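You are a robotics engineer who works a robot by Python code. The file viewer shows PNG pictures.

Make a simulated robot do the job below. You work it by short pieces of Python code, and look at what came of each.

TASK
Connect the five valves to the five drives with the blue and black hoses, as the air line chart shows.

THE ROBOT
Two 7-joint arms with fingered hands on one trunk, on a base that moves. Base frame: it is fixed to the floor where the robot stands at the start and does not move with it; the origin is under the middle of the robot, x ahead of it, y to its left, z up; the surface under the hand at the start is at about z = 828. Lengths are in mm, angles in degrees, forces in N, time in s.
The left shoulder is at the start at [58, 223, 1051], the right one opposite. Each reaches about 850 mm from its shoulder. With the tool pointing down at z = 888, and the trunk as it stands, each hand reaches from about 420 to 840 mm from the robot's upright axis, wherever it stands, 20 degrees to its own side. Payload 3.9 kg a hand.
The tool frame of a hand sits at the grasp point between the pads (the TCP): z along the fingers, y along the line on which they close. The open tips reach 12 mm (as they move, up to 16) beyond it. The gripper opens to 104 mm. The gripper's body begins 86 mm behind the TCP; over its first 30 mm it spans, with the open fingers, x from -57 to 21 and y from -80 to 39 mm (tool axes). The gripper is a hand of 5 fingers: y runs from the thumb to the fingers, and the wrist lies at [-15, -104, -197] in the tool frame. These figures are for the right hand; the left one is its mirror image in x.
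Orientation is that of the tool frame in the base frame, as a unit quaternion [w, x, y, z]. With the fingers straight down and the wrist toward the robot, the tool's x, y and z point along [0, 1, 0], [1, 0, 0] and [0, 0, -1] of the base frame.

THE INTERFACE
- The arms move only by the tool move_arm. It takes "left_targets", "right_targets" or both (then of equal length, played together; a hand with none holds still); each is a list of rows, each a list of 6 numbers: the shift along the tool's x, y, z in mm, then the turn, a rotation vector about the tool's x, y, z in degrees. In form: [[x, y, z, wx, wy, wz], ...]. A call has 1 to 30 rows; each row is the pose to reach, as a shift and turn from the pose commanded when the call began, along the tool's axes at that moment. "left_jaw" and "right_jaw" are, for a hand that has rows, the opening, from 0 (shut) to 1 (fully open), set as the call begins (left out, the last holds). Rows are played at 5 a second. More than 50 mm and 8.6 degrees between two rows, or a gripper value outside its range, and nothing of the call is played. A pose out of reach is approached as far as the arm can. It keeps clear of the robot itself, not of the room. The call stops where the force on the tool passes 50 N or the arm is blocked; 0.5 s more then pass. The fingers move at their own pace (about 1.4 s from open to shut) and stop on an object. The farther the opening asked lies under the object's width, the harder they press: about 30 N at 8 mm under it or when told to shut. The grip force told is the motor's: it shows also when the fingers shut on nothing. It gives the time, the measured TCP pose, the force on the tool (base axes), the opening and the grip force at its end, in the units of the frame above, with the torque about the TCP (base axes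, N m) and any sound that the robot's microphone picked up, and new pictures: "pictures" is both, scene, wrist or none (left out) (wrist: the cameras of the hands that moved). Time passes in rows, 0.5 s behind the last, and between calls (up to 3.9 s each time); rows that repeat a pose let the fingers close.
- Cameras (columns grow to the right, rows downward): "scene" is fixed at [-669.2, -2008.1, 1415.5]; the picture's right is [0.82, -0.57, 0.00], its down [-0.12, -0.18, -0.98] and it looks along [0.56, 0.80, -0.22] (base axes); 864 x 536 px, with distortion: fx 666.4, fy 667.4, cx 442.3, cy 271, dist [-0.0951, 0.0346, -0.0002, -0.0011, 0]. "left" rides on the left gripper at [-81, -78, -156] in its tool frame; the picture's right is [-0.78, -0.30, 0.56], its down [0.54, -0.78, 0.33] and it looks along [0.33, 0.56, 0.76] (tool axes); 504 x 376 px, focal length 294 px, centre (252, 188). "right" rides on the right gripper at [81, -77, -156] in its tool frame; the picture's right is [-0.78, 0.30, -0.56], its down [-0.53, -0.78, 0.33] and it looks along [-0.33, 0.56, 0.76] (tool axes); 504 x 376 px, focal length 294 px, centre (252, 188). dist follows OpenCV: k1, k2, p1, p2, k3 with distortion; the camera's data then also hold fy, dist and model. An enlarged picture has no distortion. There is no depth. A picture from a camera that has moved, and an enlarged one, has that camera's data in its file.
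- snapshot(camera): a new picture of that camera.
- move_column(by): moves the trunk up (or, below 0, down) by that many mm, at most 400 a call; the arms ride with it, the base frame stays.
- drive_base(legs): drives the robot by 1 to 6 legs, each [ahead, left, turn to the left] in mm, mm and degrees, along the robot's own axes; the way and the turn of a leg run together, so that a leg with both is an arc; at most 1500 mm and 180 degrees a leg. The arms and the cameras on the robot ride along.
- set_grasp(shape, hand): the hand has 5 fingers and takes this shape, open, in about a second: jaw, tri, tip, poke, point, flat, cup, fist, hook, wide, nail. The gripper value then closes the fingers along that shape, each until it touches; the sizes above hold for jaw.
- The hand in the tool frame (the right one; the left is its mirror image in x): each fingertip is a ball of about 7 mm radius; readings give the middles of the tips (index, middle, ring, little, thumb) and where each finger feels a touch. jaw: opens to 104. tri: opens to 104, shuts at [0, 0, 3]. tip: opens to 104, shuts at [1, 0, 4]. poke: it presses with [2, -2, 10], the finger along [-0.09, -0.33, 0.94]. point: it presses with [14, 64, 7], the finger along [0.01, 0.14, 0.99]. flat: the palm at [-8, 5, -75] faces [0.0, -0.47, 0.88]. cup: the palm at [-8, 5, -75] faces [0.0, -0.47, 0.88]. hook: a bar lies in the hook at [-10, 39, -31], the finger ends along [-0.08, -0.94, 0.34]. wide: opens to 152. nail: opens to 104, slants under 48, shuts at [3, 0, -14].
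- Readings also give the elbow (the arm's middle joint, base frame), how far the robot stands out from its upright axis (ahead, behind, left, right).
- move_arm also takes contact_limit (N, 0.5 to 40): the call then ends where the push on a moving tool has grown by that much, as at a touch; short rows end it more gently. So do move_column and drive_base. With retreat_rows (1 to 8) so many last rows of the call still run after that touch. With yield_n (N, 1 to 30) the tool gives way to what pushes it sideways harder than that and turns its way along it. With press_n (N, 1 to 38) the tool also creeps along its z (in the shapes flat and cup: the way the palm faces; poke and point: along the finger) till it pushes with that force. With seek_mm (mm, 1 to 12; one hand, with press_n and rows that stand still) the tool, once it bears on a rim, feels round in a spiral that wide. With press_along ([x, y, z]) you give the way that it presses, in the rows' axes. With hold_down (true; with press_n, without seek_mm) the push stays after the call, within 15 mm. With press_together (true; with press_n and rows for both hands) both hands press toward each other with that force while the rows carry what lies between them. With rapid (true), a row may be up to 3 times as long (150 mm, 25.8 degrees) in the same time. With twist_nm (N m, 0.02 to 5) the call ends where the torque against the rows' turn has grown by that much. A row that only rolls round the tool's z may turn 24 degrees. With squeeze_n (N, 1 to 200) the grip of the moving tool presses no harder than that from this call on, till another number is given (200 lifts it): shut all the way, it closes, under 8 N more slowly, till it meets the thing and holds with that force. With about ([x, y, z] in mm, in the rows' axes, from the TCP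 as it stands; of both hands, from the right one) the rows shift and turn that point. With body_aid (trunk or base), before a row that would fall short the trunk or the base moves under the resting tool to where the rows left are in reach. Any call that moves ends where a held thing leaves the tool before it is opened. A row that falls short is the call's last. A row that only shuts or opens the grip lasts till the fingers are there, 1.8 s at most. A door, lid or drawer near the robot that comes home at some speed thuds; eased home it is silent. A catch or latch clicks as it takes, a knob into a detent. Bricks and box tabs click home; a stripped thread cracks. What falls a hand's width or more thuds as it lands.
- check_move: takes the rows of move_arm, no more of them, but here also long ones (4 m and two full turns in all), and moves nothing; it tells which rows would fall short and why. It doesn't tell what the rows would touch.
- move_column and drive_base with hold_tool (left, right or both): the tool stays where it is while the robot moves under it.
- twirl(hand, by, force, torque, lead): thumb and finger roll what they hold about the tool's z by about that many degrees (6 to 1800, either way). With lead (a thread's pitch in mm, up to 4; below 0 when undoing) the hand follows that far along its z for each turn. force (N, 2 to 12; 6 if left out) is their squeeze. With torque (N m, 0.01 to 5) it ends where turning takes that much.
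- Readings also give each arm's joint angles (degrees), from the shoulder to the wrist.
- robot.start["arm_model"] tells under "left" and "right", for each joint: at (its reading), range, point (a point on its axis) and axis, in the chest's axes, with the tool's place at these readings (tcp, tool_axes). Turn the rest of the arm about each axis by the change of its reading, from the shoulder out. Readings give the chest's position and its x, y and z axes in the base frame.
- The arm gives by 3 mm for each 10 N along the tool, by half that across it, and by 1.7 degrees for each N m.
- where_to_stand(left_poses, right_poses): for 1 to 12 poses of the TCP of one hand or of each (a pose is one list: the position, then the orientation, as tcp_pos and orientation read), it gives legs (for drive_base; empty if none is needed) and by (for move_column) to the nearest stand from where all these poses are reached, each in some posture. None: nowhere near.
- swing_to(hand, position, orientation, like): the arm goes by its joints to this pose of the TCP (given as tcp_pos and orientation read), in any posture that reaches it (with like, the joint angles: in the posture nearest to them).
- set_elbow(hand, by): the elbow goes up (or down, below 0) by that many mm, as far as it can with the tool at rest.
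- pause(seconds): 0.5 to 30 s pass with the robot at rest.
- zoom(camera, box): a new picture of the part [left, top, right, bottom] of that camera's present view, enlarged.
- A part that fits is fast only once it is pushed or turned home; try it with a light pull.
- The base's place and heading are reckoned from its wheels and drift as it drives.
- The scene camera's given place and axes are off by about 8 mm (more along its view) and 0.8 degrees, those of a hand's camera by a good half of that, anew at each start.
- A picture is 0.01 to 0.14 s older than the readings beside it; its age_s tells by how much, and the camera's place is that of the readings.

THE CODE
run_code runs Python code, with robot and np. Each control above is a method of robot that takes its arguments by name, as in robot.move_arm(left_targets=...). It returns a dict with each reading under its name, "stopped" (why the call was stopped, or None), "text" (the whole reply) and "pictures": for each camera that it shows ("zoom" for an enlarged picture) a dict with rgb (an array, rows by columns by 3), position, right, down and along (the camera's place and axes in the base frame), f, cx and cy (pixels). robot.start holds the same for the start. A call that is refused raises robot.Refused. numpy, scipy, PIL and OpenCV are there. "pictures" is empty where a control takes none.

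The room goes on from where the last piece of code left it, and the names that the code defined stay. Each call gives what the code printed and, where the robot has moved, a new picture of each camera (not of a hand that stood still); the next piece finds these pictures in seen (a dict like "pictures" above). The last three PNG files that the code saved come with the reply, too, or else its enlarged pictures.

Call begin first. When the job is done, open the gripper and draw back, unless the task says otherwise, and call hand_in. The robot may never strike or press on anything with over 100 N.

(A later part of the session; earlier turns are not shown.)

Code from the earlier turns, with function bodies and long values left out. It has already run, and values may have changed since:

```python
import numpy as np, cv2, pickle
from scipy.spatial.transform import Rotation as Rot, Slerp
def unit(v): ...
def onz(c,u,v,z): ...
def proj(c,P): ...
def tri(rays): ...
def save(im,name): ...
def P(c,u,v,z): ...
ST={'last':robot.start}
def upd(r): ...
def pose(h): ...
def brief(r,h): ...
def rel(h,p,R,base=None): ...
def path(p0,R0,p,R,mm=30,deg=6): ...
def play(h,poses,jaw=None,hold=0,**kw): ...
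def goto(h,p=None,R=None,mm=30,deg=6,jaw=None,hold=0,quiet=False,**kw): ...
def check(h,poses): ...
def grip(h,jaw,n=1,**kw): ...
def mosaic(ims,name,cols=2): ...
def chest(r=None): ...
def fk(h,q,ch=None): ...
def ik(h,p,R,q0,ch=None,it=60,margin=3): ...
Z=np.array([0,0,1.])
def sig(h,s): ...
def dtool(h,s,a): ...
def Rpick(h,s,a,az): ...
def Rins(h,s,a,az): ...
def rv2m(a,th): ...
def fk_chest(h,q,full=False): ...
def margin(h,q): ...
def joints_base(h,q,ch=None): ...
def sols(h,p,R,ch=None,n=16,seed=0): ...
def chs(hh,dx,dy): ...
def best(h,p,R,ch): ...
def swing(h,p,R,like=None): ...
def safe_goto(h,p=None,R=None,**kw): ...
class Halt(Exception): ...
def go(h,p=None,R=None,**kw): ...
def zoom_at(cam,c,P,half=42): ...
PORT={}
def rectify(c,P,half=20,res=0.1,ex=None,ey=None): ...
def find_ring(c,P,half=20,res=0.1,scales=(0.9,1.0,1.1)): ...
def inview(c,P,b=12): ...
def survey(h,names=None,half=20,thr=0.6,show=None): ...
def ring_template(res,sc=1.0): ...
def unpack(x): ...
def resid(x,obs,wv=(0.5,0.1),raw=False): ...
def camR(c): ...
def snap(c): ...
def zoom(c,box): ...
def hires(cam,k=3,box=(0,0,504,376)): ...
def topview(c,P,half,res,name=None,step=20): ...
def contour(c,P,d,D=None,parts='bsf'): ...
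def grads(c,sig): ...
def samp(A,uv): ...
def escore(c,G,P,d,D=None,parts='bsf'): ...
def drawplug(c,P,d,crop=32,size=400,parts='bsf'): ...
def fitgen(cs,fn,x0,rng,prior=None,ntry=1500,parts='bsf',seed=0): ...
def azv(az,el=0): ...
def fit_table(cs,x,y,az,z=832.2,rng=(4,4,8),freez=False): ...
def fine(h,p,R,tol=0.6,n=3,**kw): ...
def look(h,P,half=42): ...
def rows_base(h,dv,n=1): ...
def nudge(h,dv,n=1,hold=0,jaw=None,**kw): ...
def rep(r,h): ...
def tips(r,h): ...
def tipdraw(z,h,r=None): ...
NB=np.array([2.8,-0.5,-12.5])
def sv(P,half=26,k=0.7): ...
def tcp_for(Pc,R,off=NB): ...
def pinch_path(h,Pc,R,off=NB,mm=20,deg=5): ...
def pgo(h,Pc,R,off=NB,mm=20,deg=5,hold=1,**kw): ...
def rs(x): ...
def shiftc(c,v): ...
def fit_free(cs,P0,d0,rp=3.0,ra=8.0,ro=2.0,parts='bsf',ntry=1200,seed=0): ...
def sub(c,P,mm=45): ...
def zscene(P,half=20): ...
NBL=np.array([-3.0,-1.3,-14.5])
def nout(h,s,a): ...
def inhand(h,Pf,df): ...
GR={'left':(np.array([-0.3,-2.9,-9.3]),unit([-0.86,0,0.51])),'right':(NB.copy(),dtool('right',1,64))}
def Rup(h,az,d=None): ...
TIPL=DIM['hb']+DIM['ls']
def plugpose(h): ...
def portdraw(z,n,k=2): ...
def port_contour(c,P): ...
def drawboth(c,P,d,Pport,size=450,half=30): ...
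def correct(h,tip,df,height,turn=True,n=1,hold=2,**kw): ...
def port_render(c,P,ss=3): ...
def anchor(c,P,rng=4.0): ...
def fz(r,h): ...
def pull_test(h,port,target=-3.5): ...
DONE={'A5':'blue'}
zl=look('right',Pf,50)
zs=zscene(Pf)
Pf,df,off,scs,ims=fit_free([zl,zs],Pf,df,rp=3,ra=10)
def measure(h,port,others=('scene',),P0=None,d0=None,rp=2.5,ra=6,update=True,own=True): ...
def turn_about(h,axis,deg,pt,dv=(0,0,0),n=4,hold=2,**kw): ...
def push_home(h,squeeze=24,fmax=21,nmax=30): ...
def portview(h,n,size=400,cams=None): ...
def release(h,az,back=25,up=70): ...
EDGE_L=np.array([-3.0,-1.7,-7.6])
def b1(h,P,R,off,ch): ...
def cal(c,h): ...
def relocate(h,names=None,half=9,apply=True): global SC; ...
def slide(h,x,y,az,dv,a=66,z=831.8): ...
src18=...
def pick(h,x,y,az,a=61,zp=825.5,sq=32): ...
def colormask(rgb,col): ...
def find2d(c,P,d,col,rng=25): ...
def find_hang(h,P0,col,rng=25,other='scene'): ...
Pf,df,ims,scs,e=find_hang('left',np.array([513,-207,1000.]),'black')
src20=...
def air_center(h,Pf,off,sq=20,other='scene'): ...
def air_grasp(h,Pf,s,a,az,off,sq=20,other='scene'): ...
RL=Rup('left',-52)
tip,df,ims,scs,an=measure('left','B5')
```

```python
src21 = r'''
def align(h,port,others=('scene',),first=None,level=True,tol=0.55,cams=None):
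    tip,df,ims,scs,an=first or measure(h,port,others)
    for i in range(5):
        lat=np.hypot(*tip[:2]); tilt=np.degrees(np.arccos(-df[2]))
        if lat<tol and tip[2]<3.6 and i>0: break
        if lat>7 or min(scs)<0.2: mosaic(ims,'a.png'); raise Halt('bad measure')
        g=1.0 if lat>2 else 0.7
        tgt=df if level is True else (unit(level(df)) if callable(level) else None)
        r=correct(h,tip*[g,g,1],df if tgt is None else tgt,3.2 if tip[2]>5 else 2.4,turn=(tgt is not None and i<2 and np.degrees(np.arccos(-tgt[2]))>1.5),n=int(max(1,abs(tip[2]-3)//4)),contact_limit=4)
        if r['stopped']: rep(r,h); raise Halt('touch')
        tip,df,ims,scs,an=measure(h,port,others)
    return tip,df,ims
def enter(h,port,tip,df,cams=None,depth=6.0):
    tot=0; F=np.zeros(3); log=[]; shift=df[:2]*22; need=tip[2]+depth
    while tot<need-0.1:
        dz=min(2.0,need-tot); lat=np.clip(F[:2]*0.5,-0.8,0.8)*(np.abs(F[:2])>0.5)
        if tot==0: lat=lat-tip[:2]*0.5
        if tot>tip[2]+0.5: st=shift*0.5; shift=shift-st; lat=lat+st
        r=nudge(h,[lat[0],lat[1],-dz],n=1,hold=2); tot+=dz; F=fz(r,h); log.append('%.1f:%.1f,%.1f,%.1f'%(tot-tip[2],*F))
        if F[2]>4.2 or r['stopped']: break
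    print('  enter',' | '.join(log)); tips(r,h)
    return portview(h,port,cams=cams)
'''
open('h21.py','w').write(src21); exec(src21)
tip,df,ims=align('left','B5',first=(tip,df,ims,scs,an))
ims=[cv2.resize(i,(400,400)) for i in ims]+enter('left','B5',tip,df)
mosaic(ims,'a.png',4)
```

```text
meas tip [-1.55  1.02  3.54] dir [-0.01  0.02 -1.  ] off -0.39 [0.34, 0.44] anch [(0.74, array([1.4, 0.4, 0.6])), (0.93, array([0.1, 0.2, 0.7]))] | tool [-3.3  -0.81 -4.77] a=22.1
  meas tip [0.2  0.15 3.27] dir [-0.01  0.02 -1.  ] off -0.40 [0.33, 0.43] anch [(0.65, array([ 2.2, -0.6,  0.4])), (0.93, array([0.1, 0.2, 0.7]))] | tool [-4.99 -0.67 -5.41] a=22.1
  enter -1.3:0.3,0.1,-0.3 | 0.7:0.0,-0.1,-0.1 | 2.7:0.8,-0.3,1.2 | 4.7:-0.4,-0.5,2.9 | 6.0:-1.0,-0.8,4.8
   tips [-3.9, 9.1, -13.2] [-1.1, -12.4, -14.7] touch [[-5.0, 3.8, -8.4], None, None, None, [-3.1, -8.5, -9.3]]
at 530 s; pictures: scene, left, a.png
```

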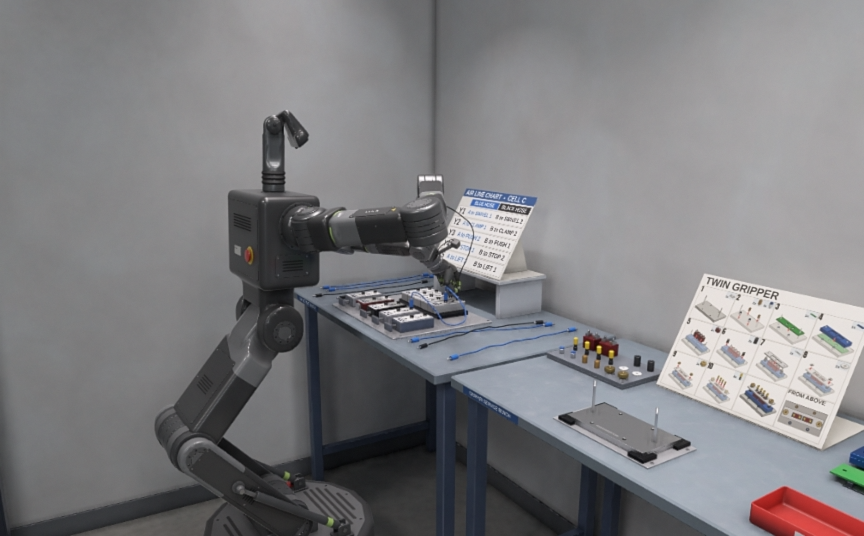

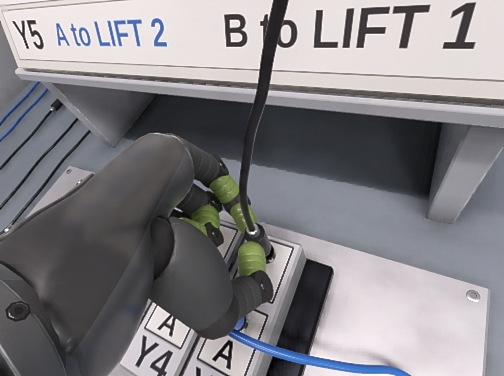

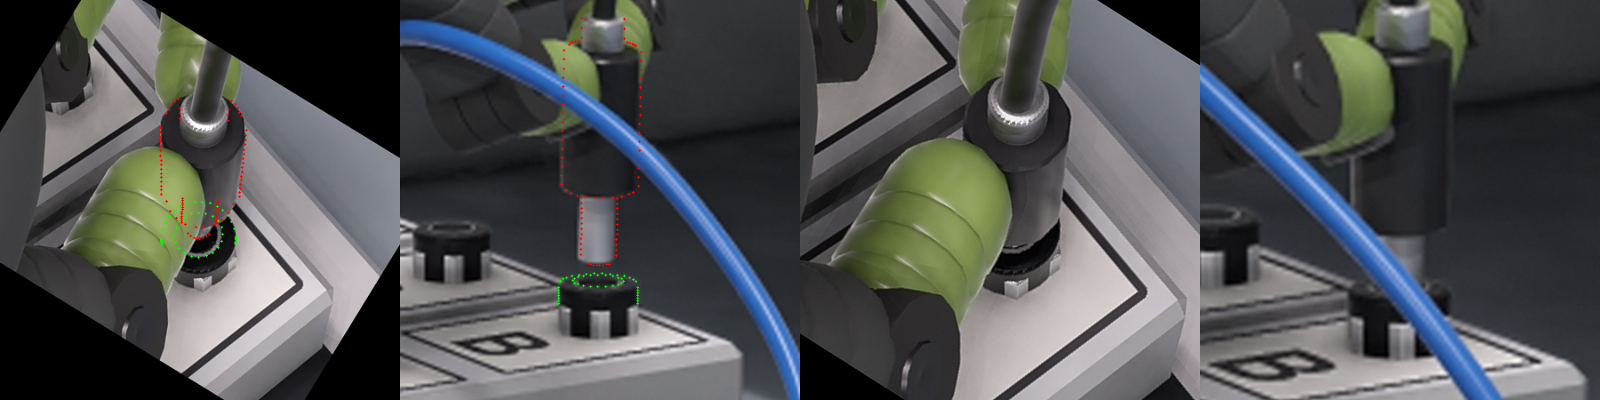

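```python
sn=push_home('left',squeeze=22); print(sn)
ims=portview('left','B5')
if sn:
    ok,im2=pull_test('left','B5'); print(ok); ims+=im2
mosaic(ims,'a.png',4)
```

```text
push 891.0/1.2,-0.5,4.5/4.5 | 890.6/-0.7,-0.4,6.8/4.5 | 889.2/-0.5,0.4,9.6/4.7 | 888.9/0.4,0.8,11.0/4.8 | 888.7/0.8,0.8,11.7/4.8 | 887.9/-0.8,0.5,12.9/5.0 | 887.7/-0.1,0.2,13.8/5.4 | 887.1/0.2,0.9,14.8/5.5 | 883.7/-0.8,0.1,13.1/5.4 | heard: snap
   tips [-3.9, 9.1, -13.2] [-2.1, -12.7, -14.5] touch [[-4.7, 3.6, -8.2], None, None, None, [-3.6, -8.6, -8.1]]
True
t 547.9 pos [619.6, -266.3, 901.2] F [0.86, 1.51, 0.6] T [-0.01, 0.01, -0.02] open 0.2 grip 22.2 ['stopped in row 3 (left hand): the held thing left the tool; the commanded pose is now the measured one']
  pull [(5.0, np.float64(4.8), 883.6), (3.7, np.float64(0.0), 884.1), (1.8, np.float64(0.2), 884.8), (1.9, np.float64(-0.3), 886.3), (1.7, np.float64(-0.5), 886.7), (1.6, np.float64(-0.0), 889.2), (1.8, np.float64(-0.2), 893.0), (1.7, np.float64(0.1), 895.0), (1.8, np.float64(0.1), 899.4), (1.8, np.float64(0.6), 901.2)]
t 549.8 pos [620.8, -266.1, 901.1] F [-0.18, 0.49, 1.64] T [-0.01, 0.02, 0.0] open 0.2 grip 22.0 
False
at 550 s; pictures: scene, left, a.png
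```

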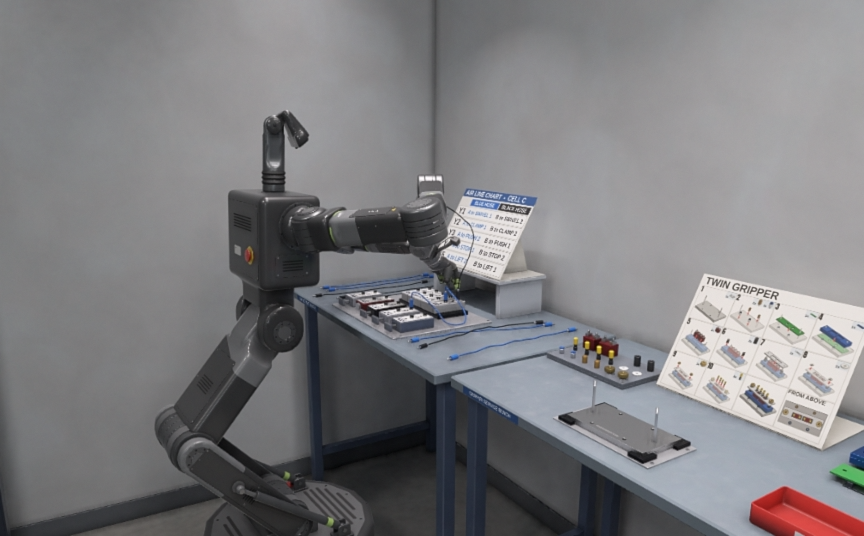

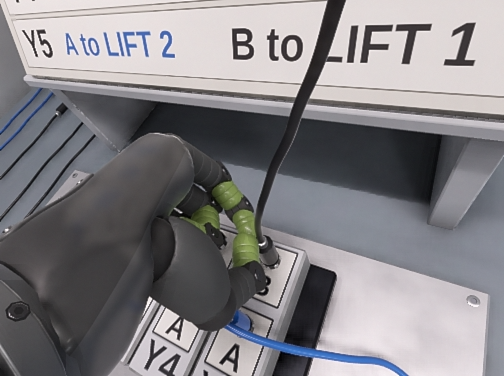

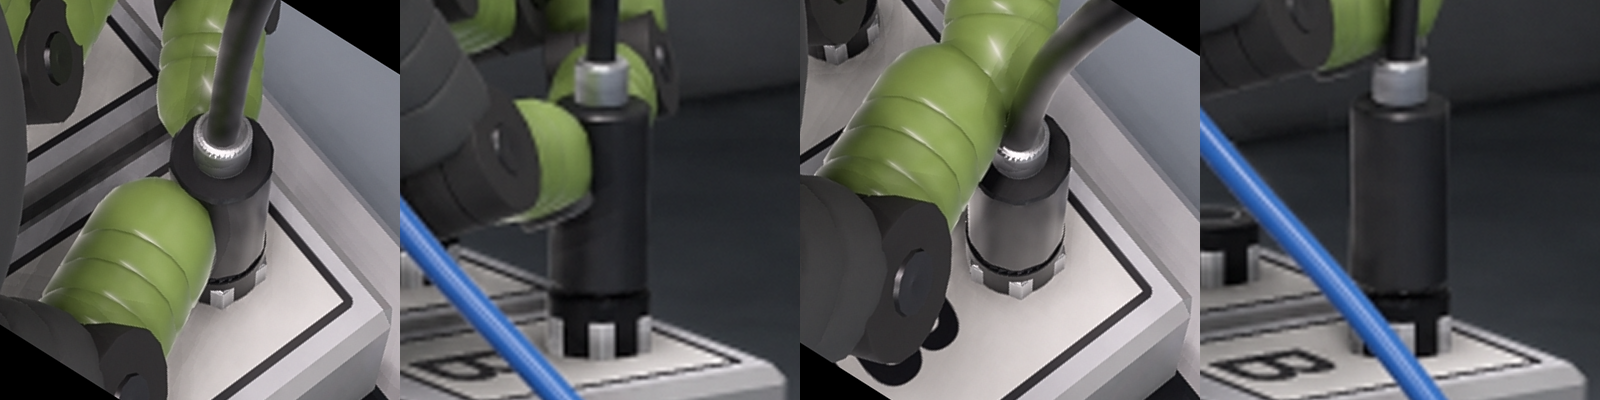

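```python
DONE['B5']='black'
r=grip('left',0.16,n=2,squeeze_n=200)
r=nudge('left',[-4,22,14],n=4,contact_limit=4); rep(r,'left'); print(r.get('left_touch'))
r=nudge('left',[-25,50,70],n=6); rep(r,'left'); print(r.get('left_touch'))
pgo('left',[520,-90,1030],Rins('left',1,10,-70),off=NBL)
pgo('left',[470,-90,990],Rins('left',1,57,-65),off=NBL,jaw=0.3)
Pf,df=plugpose('right')
zl=look('right',Pf,50); zs=zscene(Pf)
Pf,df,off,scs,ims=fit_free([zl,zs],Pf,df,rp=3,ra=10); print(df,off,scs); inhand('right',Pf,df)
mosaic(ims,'a.png')
save(zoom('scene',[350,190,530,340])['rgb'],'b.png')
```

```text
t 553.2 pos [616.2, -244.4, 913.4] F [-0.5, -0.5, -0.2] T [0.01, 0.02, 0.03] open 17.2 grip 0.2 
None
t 554.8 pos [590.6, -194.1, 982.4] F [0.5, -0.1, 0.3] T [-0.02, 0.02, 0.0] open 17.2 grip 0.0 
None
left hand would fall short: row 12, 13, 14, 15, 16, 17, 18 (row 12: joint 3, 7 at its end (1 is at the shoulder); short by 6.0 mm and 7.0 degrees; another posture of the arm reaches the last pose; with body_aid the robot looks for a place from which the rows are in reach)
Traceback (most recent call last):
  File "code83", line 6, in <module>
    pgo('left',[520,-90,1030],Rins('left',1,10,-70),off=NBL)
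    ~~~^^^^^^^^^^^^^^^^^^^^^^^^^^^^^^^^^^^^^^^^^^^^^^^^^^^^^
  File "code39", line 8, in pgo
    if 'fall short' in t: print(t.split('\n')[0]); raise Halt('unreachable')
                                                   ^^^^^^^^^^^^^^^^^^^^^^^^^
Halt: unreachable
at 555 s; pictures: scene, left
```

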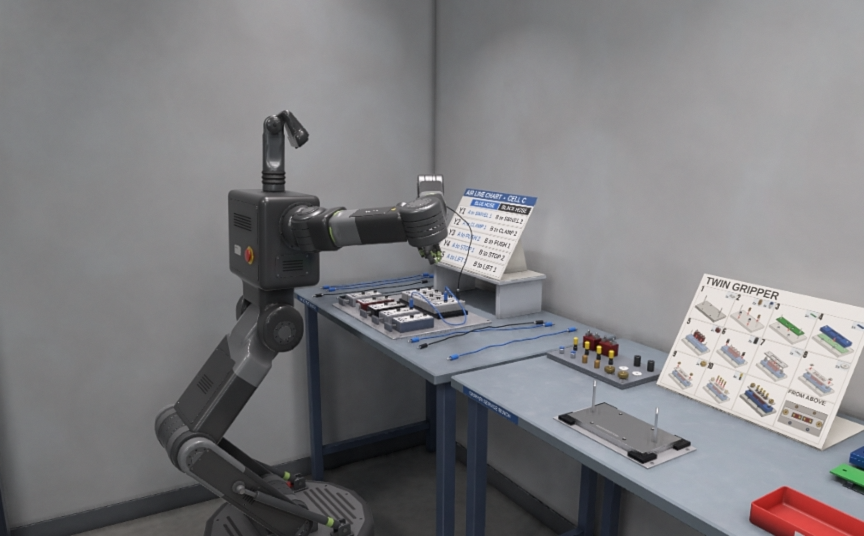

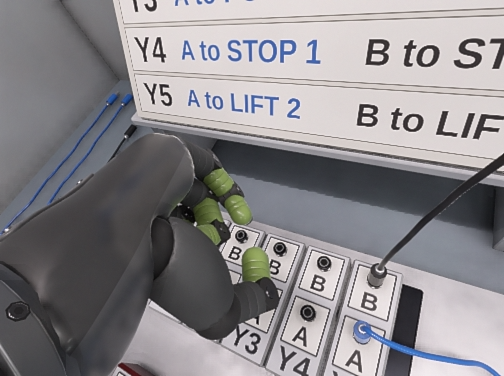

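```python
src22 = r'''
def att(h,R=None):
    R=pose(h)[1] if R is None else R
    y=R[:,1]*sig(h,1); phi=np.degrees(np.arctan2(y[1],y[0]))-90
    lo=-150 if h=='left' else -210
    phi=(phi-lo)%360+lo; z=R[:,2]
    return np.degrees(np.arctan2(z@azv(phi),-z[2])),phi
def sweep(h,P,a,phi,off=None,mm=20,deg=6,Rend=None,hold=1,**kw):
    off=GR[h][0] if off is None else off
    p0,R0=pose(h); a0,f0=att(h); P0=p0+R0@off; P=np.array(P,float)
    E0=Rot.from_matrix(Rins(h,1,a0,f0).T@R0).as_rotvec()
    E1=np.zeros(3) if Rend is None else Rot.from_matrix(Rins(h,1,a,phi).T@Rend).as_rotvec()
    n=int(max(1,np.ceil(np.linalg.norm(P-P0)/mm),np.ceil(np.hypot(a-a0,phi-f0)/deg))); ps=[]
    for i in range(1,n+1):
        f=i/n; R=Rins(h,1,a0+(a-a0)*f,f0+(phi-f0)*f)@Rot.from_rotvec(E0*(1-f)+E1*f).as_matrix(); ps.append((P0+(P-P0)*f-R@off,R))
    for k in range(0,n,24):
        ch=ps[k:k+24]; t=check(h,ch)
        if 'fall short' in t: print(t.split('\n')[0]); raise Halt('unreachable')
        r=play(h,ch,hold=hold if k+24>=n else 0,**kw)
        if r['stopped'] or 'leant' in r['text']: rep(r,h); raise Halt(r['stopped'])
    rep(r,h); print('   J',r[h+'_joint angles'],'elbow',r[h+'_elbow']); return r
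'''
open('h22.py','w').write(src22); exec(src22)
print(att('left'),att('right'))
sweep('left',[520,-100,1040],0,40,off=NBL)
sweep('left',[440,-90,990],57,-60,off=NBL,jaw=0.3)
Pf,df=plugpose('right')
zl=look('right',Pf,50); zs=zscene(Pf)
Pf,df,off,scs,ims=fit_free([zl,zs],Pf,df,rp=3,ra=10); print(df,off,scs); inhand('right',Pf,df)
mosaic(ims,'a.png')
save(zoom('scene',[350,190,530,340])['rgb'],'b.png')
```

```text
(np.float64(-21.0198551725568), np.float64(127.99733248049392)) (np.float64(60.97763430993987), np.float64(15.104999442123273))
t 558.6 pos [523.8, -98.5, 1027.5] F [0.0, -0.1, 1.4] T [0.0, -0.01, 0.01] open 17.2 grip 0.0 
   J [81.2, 44.7, -66.8, 97.0, 84.2, -69.0, -0.4] elbow [264.8, 200.5, 1139.9]
t 563.1 pos [445.4, -102.4, 982.6] F [-0.1, 0.5, 0.1] T [-0.02, 0.01, -0.03] open 30.9 grip 0.0 
   J [53.9, 52.8, -50.1, 95.7, 128.9, -75.0, -140.5] elbow [195.7, 237.3, 1062.0]
[-0.18 -0.03 -0.98] -2.8742380939743555 [0.55, 0.05]
   in tool [-2.77 -0.27 -9.46] [0.95 0.01 0.32] a=71.4
at 563 s; pictures: scene, left, a.png, b.png
```

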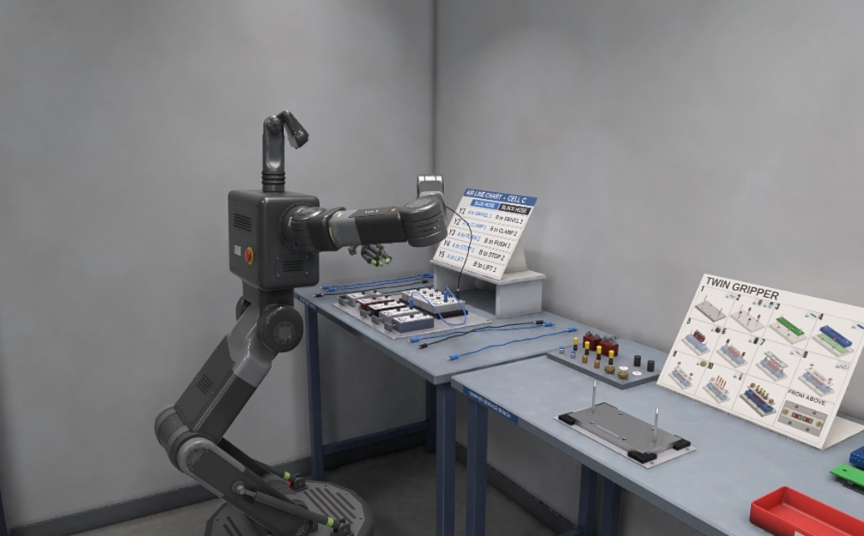

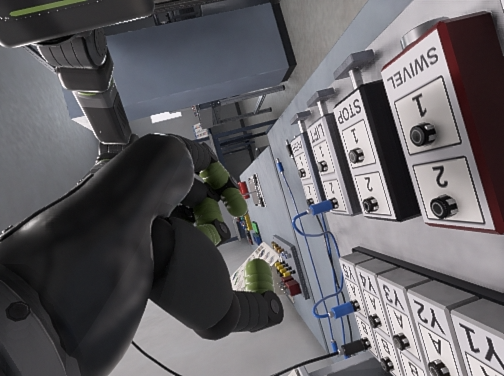

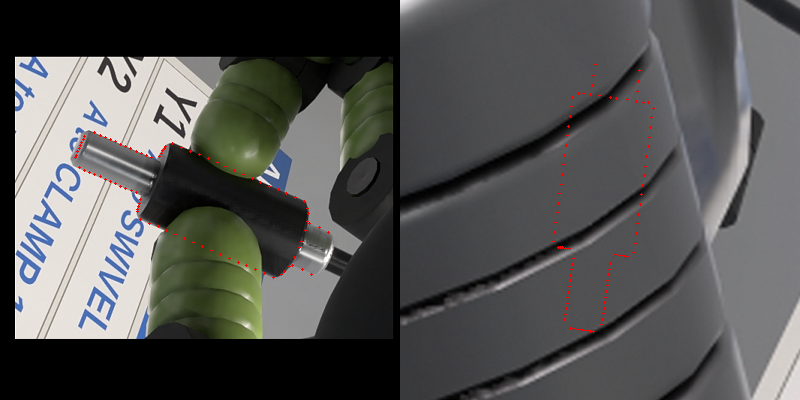

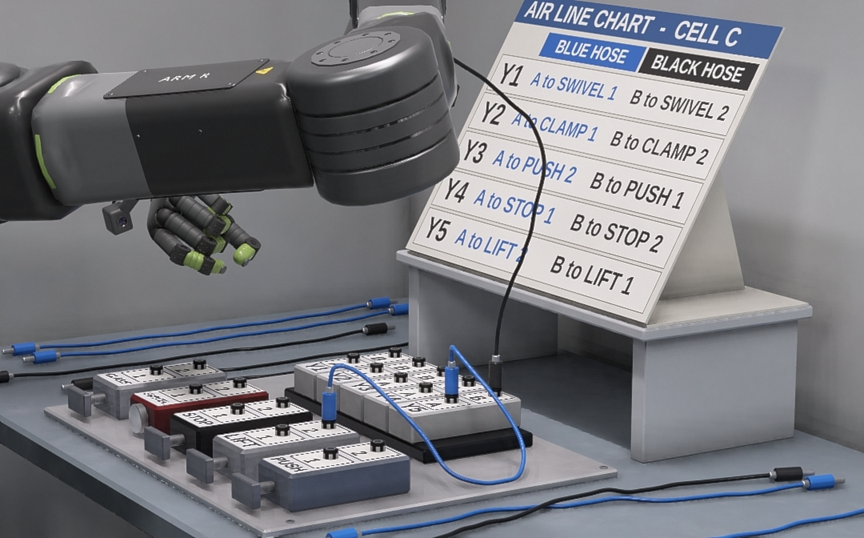

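```python
GR['right']=(np.array([1.0,-2.0,-13.5]),dtool('right',1,70))
sweep('right',[440,-340,1010],66,-3,mm=14)
sweep('right',PORT['LIFT1']+[0,-25,TIPL+35],66,-6,mm=10)
sweep('right',PORT['LIFT1']+[2,0,TIPL+12],66,-6,mm=6,hold=3,contact_limit=5)
save(zoom('scene',[370,240,510,345])['rgb'],'b.png')
m=measure('right','LIFT1',others=('left',),rp=3.5,ra=10); mosaic(m[2],'a.png')
```

```text
t 566.7 pos [452.3, -339.7, 1006.5] F [0.7, 0.2, -0.3] T [0.01, -0.03, 0.02] open 4.6 grip 13.2 
   J [71.3, 57.7, -86.9, 137.5, 7.4, -45.9, -2.2] elbow [201.5, -729.7, 1117.4]
t 569.7 pos [409.6, -275.3, 924.4] F [-0.3, -0.2, 0.7] T [0.01, 0.0, 0.02] open 4.6 grip 13.3 
   J [55.4, 41.6, -91.5, 135.1, -15.2, -62.0, 3.0] elbow [225.9, -664.4, 1025.3]
t 571.9 pos [410.1, -251.4, 903.9] F [-0.32, -0.09, 0.08] T [0.01, -0.02, -0.02] open 4.6 grip 13.9 
   J [52.9, 36.5, -92.7, 130.4, -19.5, -62.8, 3.9] elbow [233.4, -637.7, 1004.0]
  meas tip [-0.26 -0.61 10.36] dir [-0.12  0.02 -0.99] off 0.91 [0.49, 0.36] anch [(0.8, array([ 0.6, -1.2,  1.6])), (0.61, array([ 3.1, -0.3,  0.2]))] | tool [  1.57  -3.82 -11.17] a=73.3
at 572 s; pictures: scene, right, b.png, a.png
```

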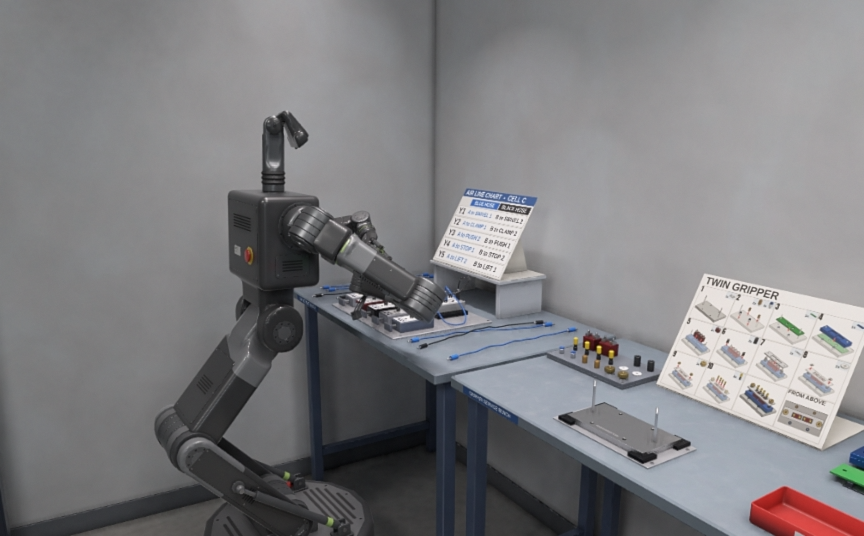

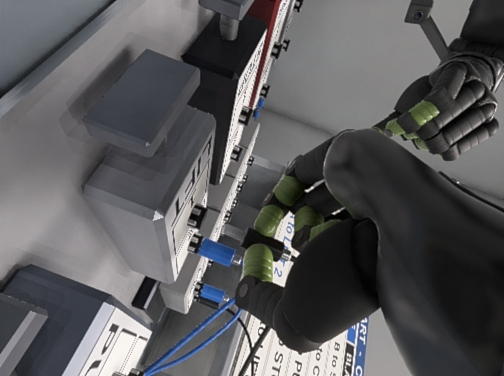

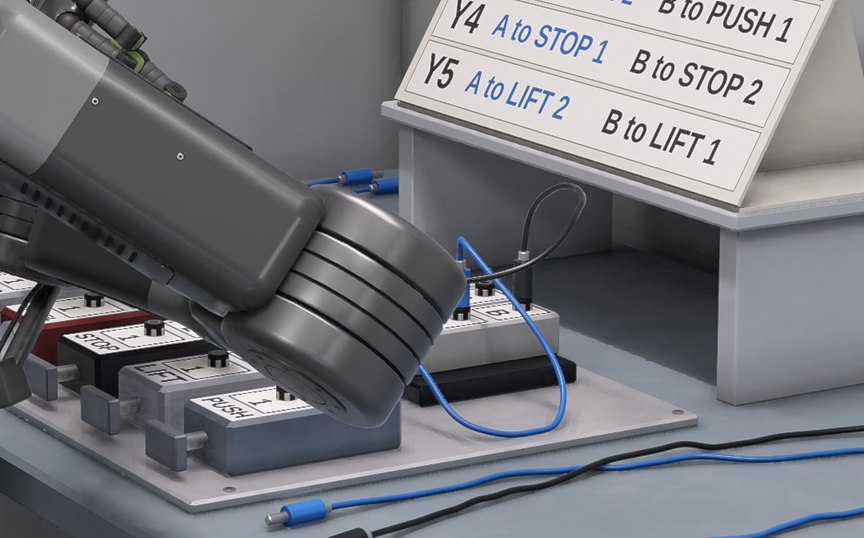

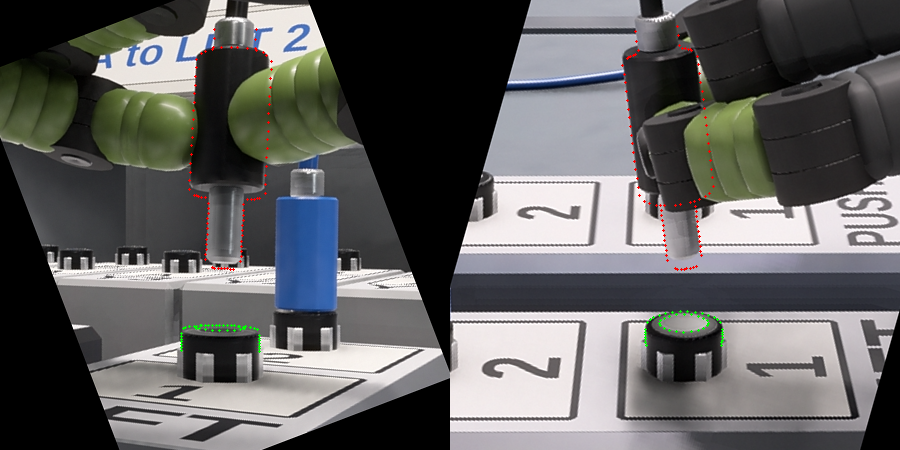

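```python
def keep(az,deg): return lambda d: d+np.tan(np.radians(deg))*azv(az)*(d@azv(az)<-np.tan(np.radians(deg))) - (d@azv(az))*azv(az)*(0>d@azv(az)>=-np.tan(np.radians(deg)))
tip,df,ims=align('right','LIFT1',others=('left',),first=m,level=keep(-6,4))
ims=[cv2.resize(i,(400,400)) for i in ims]+enter('right','LIFT1',tip,df,cams=('right','left'))
mosaic(ims,'a.png',4)
```

```text
meas tip [-0.78  0.24  2.99] dir [-0.08  0.01 -1.  ] off 0.20 [0.48, 0.42] anch [(0.78, array([ 0.2, -0.7,  0.3])), (0.64, array([ 3.1, -0.3,  0.2]))] | tool [  4.06  -4.29 -12.68] a=73.5
  meas tip [-0.04  1.11  2.38] dir [-0.08  0.02 -1.  ] off -0.58 [0.54, 0.43] anch [(0.78, array([ 0.3, -0.8,  1.8])), (0.64, array([ 3.1, -0.3,  0.2]))] | tool [  1.54  -2.94 -13.54] a=73.6
  meas tip [-0.65  0.25  3.56] dir [-0.08  0.02 -1.  ] off 0.76 [0.53, 0.42] anch [(0.77, array([ 0.6, -1.8,  1.2])), (0.63, array([ 3.1, -0.3,  0.2]))] | tool [  1.4   -3.93 -12.88] a=73.4
  meas tip [ 0.35 -0.47  2.76] dir [-0.08  0.02 -1.  ] off -0.01 [0.52, 0.46] anch [(0.75, array([ 0.6, -1.6,  1.1])), (0.64, array([ 3.1, -0.3,  0.2]))] | tool [  1.69  -3.38 -12.68] a=73.5
  meas tip [ 0.33 -0.47  2.87] dir [-0.08  0.02 -1.  ] off -0.06 [0.53, 0.45] anch [(0.76, array([ 0.6, -1.5,  1.1])), (0.64, array([ 3.1, -0.3,  0.2]))] | tool [  1.62  -3.39 -12.73] a=73.5
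  enter -0.9:0.0,-0.1,-0.0 | 1.1:-0.0,-0.2,0.4 | 3.1:0.9,0.9,1.0 | 5.1:0.1,-1.8,2.3 | 6.0:0.5,-1.0,2.9
   tips [3.4, 8.4, -13.4] [1.4, -12.8, -15.1] touch [[2.1, 2.8, -9.5], None, None, None, [1.8, -8.3, -9.5]]
at 581 s; pictures: scene, right, a.png
```

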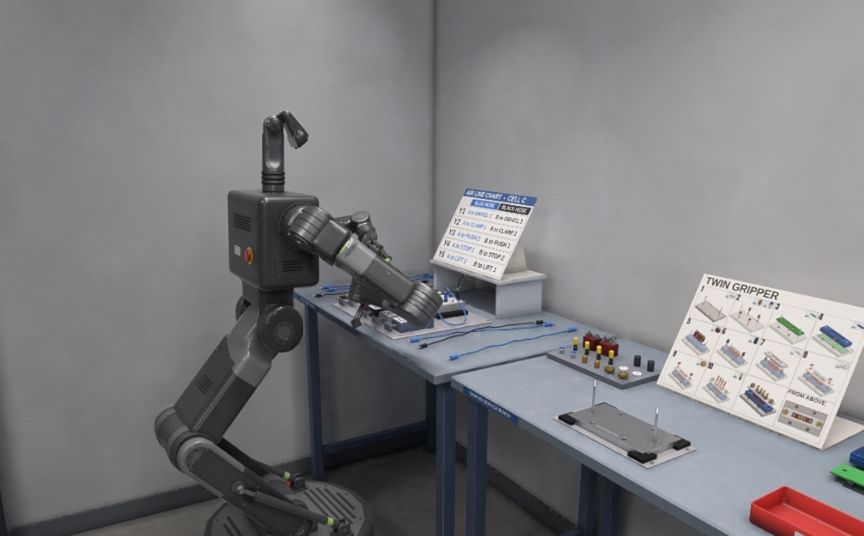

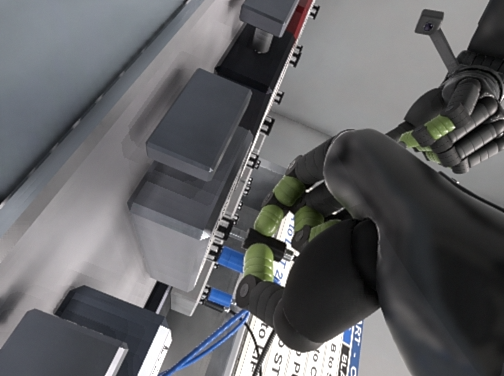

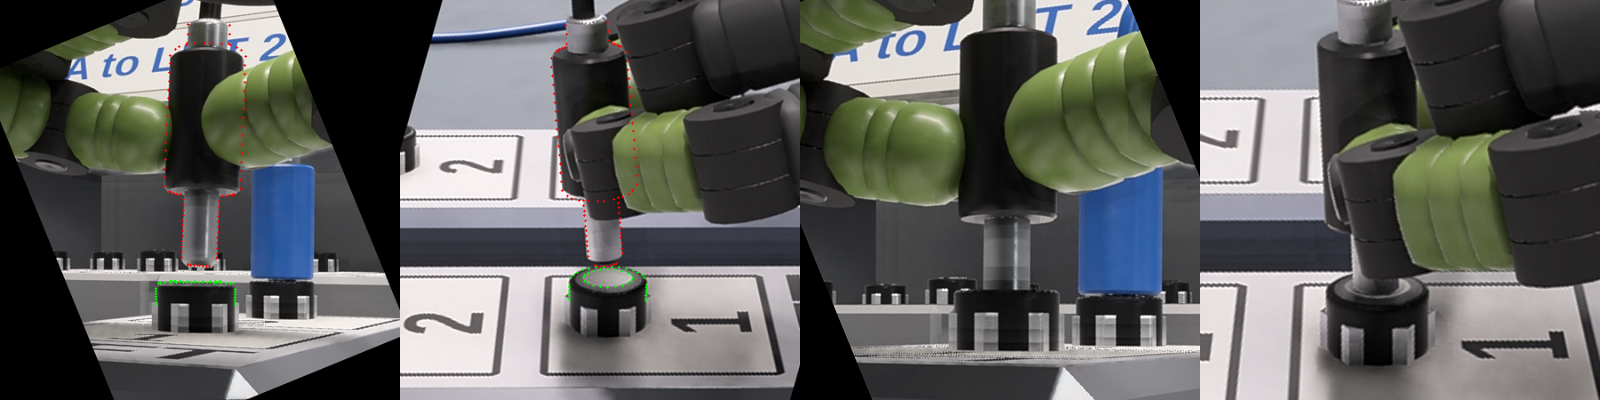

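```python
src23 = r'''
def pull_test(h,port,target=-3.0,cams=None):
    r=upd(robot.pause(seconds=0.5)); F=fz(r,h); log=[]; z0=r[h+'_tcp_pos'][2]
    for i in range(9):
        if F[2]<target: break
        dz=float(np.clip((F[2]-target+1)*0.4,1.2,5))
        r=nudge(h,[0,0,dz],n=1,hold=2); F=fz(r,h); log.append('%.1f@%.1f'%(F[2],r[h+'_tcp_pos'][2]-z0))
        if r['stopped'] or 'heard' in r['text']: rep(r,h); break
        if r[h+'_tcp_pos'][2]-z0>4.5: break
    print('  pull',log); ims=portview(h,port,cams=cams)
    ok=F[2]<target
    if F[2]<-1: r=nudge(h,[0,0,F[2]*0.5],n=1,hold=2)
    return ok,ims
def raise_wrist(h,deg):
    a,phi=att(h)
    r=nudge(h,[0,0,-1.5],n=1,hold=3,jaw=0,squeeze_n=8); rep(r,h)
    k=int(np.ceil(deg/5))
    for i in range(k):
        F=fz(r,h); lat=np.clip(F[:2]*0.4,-0.7,0.7)
        r=turn_about(h,azv(phi+90),deg/k,[sig(h,1)*3.0,-2,-12],dv=[lat[0],lat[1],-0.7],n=3); rep(r,h)
    tips(r,h)
def finish(h,port,up=0,squeeze=24,cams=None):
    if up: raise_wrist(h,up)
    sn=push_home(h,squeeze=squeeze); print('snap',sn)
    ims=portview(h,port,cams=cams)
    if sn:
        ok,im2=pull_test(h,port,cams=cams); print('pull held',ok); ims+=im2
    mosaic(ims,'a.png',4); return sn
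'''
open('h23.py','w').write(src23); exec(src23)
finish('right','LIFT1',up=7,cams=('right','left'))
```

```text
t 582.3 pos [409.2, -251.3, 885.5] F [0.82, -0.28, 3.05] T [-0.02, 0.03, -0.01] open 5.2 grip 8.4 
t 583.5 pos [409.2, -250.5, 884.0] F [1.64, 0.35, 2.89] T [0.01, -0.03, 0.02] open 5.3 grip 8.1 
t 584.6 pos [410.1, -249.0, 882.7] F [1.31, 0.33, 3.4] T [0.01, -0.02, -0.04] open 5.4 grip 8.2 
   tips [5.0, 9.7, -13.1] [2.7, -13.2, -15.2] touch [[8.0, 3.5, -9.0], None, None, None, [3.7, -7.8, -11.9]]
  push 882.0/1.2,-1.1,6.8/5.2 | 881.9/-0.6,-2.4,10.2/5.2 | 881.5/-0.3,-1.9,11.8/5.5 | 881.1/0.4,-0.1,11.8/5.1 | 880.7/0.4,-0.0,13.9/5.0 | 879.0/-0.4,-0.4,14.7/5.1 | 877.0/0.1,-0.1,16.2/5.1 | 876.7/-0.5,-0.0,17.4/5.1 | 873.3/-0.2,0.8,13.2/4.8 | heard: snap
   tips [3.7, 9.9, -12.7] [0.4, -11.4, -15.6] touch [[2.8, 3.8, -9.1], None, None, None, [4.0, -6.6, -11.7]]
snap True
  pull ['5.0@0.1', '-0.5@0.7', '-3.0@1.1', '-4.5@1.5']
pull held True
at 596 s; pictures: scene, right, a.png
```

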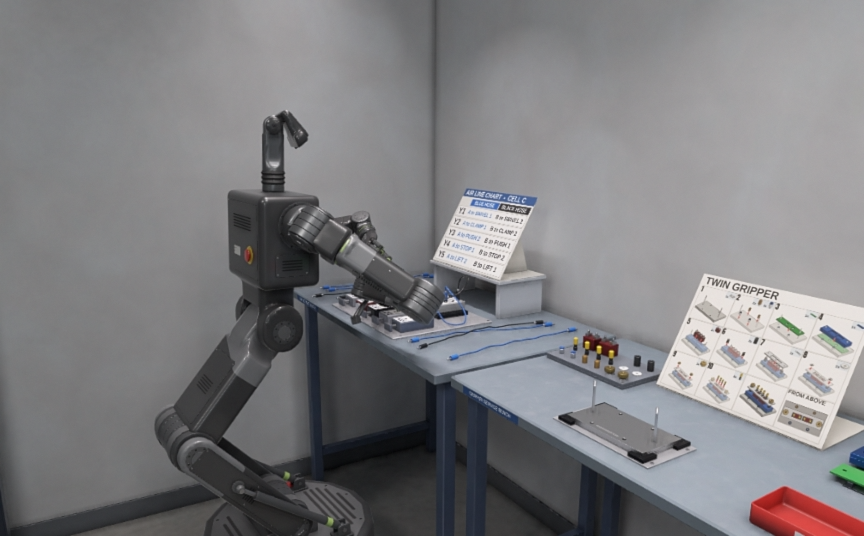

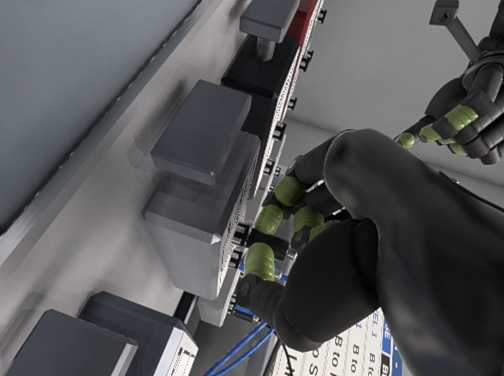

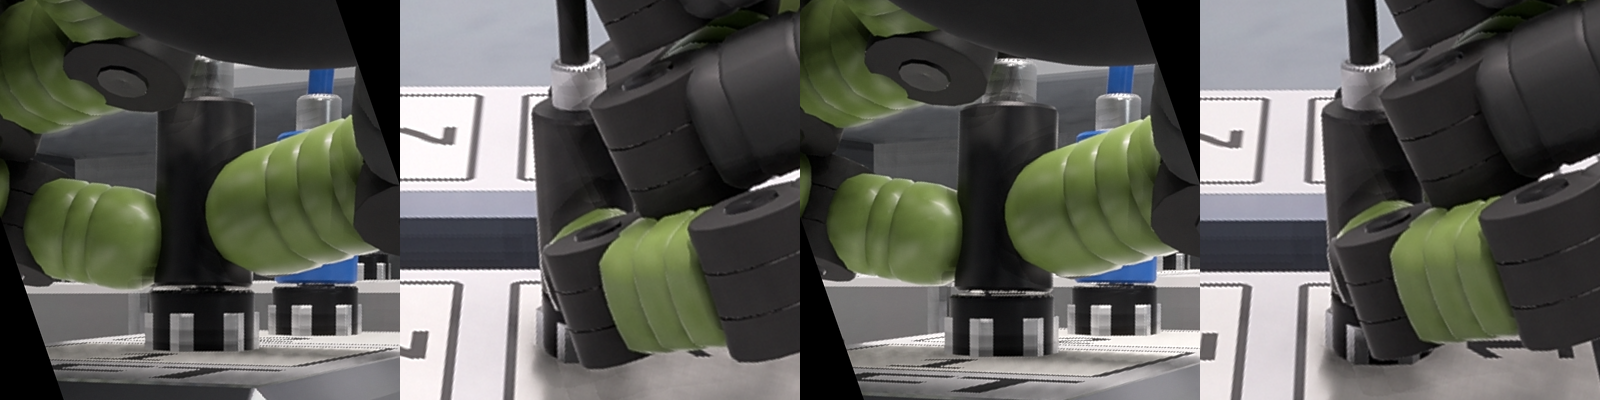

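```python
DONE['LIFT1']='black'
release('right',-6)
save(zoom('scene',[370,240,510,345])['rgb'],'b.png')
sweep('right',[400,-450,1000],30,20,off=NB)
src18=src18.replace("off=np.array([sig(h,1)*2.8,-1.0,-12.5]);","off=np.array([sig(h,1)*2.8,-1.0,-12.5])+1.5*dtool(h,1,a);"); exec(src18); open('h18.py','w').write(src18)
print(att('right',Rpick('right',1,61,193)))
sweep('right',[380,-495,930],-29,13,off=NB)
pick('right',327.5,-499.5,193)
```

```text
t 599.4 pos [385.1, -250.2, 885.9] F [0.1, 0.5, 0.7] T [-0.01, -0.03, -0.02] open 22.0 grip 0.0 
None
t 600.8 pos [363.8, -247.3, 956.1] F [-0.2, -0.9, -0.3] T [-0.02, 0.0, -0.01] open 22.0 grip 0.0 
None
right hand would fall short: row 1, 2, 3 (row 1: joint 4 at its end (1 is at the shoulder); short by 4.0 mm and 1.0 degrees; another posture of the arm reaches the last pose; with body_aid the robot looks for a place from which the rows are in reach)
Traceback (most recent call last):
  File "code88", line 5, in <module>
    sweep('right',[400,-450,1000],30,20,off=NB)
    ~~~~~^^^^^^^^^^^^^^^^^^^^^^^^^^^^^^^^^^^^^^
Halt: unreachable
at 601 s; pictures: scene, right, b.png
```

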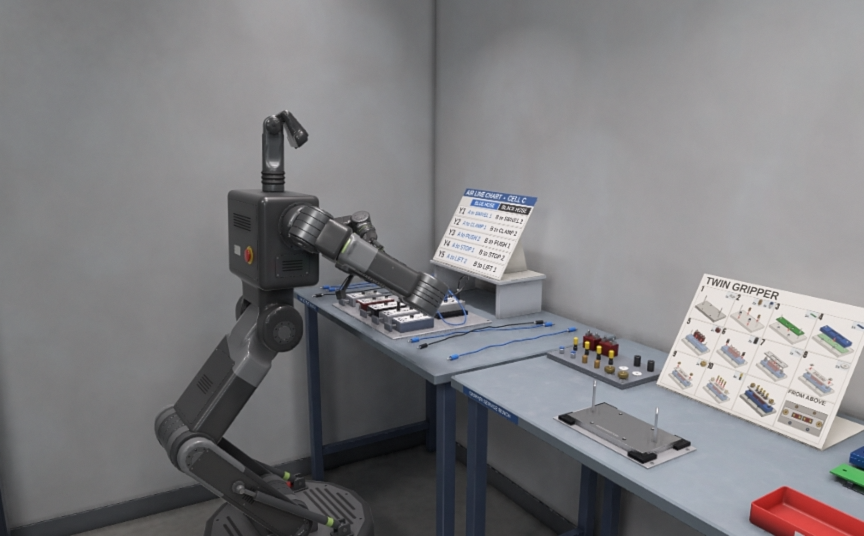

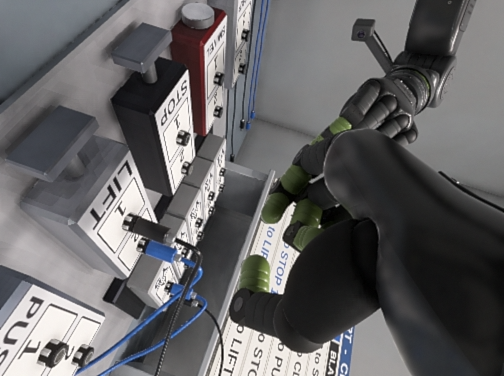

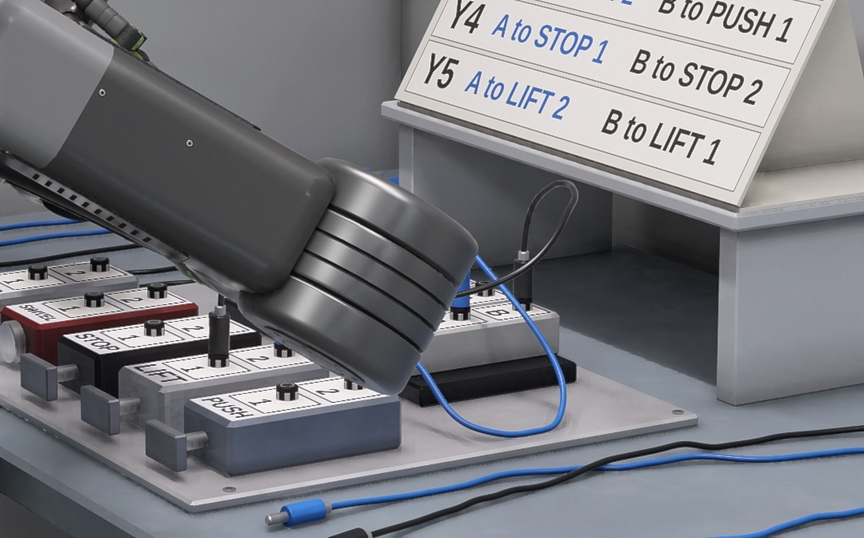

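```python
sweep('right',[430,-280,1010],50,15,off=NB)
sweep('right',[420,-460,1000],20,20,off=NB)
src18=src18.replace("off=np.array([sig(h,1)*2.8,-1.0,-12.5]);","off=np.array([sig(h,1)*2.8,-1.0,-12.5])+1.5*dtool(h,1,a);"); exec(src18); open('h18.py','w').write(src18)
sweep('right',[380,-495,930],-29,13,off=NB)
pick('right',327.5,-499.5,193)
```

```text
t 602.3 pos [442.7, -276.7, 1004.1] F [-0.9, 0.2, -0.5] T [-0.01, 0.0, -0.02] open 22.0 grip 0.0 
   J [87.5, 51.0, -92.8, 127.2, 55.4, -31.9, -29.4] elbow [241.1, -704.0, 1161.8]
t 604.8 pos [424.8, -459.8, 988.6] F [0.1, 0.0, -0.2] T [0.02, 0.0, -0.01] open 22.0 grip 0.0 
   J [94.6, 67.3, -93.1, 107.4, 123.4, -61.3, -85.5] elbow [161.6, -758.0, 1184.6]
t 607.1 pos [378.5, -495.0, 918.1] F [-0.4, -0.9, 0.6] T [0.02, 0.0, 0.01] open 22.0 grip 0.2 
   J [90.7, 50.5, -105.2, 81.2, 135.1, -88.9, -69.3] elbow [244.9, -705.2, 1169.0]
t 608.4 pos [364.6, -489.1, 860.6] F [-0.19, 0.4, -0.44] T [-0.03, 0.0, 0.05] open 23.5 grip 0.0 
   J [84.2, 49.1, -106.4, 80.1, 132.9, -83.4, -72.7] elbow [246.1, -697.2, 1146.8]
  plug [ 327.61 -501.71  195.93] 0.33
t 614.3 pos [324.8, -500.8, 813.5] F [0.1, -0.1, 0.4] T [0.02, -0.01, 0.02] open 23.9 grip 0.1 ["stopped in row 15 (right hand): the force on the tool changed by as much as was asked; the commanded pose now lies on the row's line, as far along as the tool got"]
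   tips [2.8, 19.3, -14.1] [3.5, -20.1, -14.4] touch [None, None, None, None, [-1.9, -22.1, -7.7]]
  height over plan 0.3
t 616.8 pos [323.3, -501.3, 813.5] F [0.18, 0.13, 2.43] T [0.03, -0.01, 0.03] open 7.5 grip 5.3 
   tips [4.2, 8.7, -14.1] [2.7, -12.5, -14.7] touch [[2.3, 7.1, -11.5], None, None, None, [1.9, -7.9, -14.0]]
t 620.0 pos [323.9, -501.4, 828.2] F [0.24, 0.04, -0.33] T [0.01, 0.01, -0.03] open 5.8 grip 13.3 
   tips [4.1, 9.4, -12.3] [3.6, -12.8, -15.4] touch [[4.0, 3.8, -12.4], None, None, None, [2.4, -7.6, -14.3]]
at 620 s; pictures: scene, right, a.png
```

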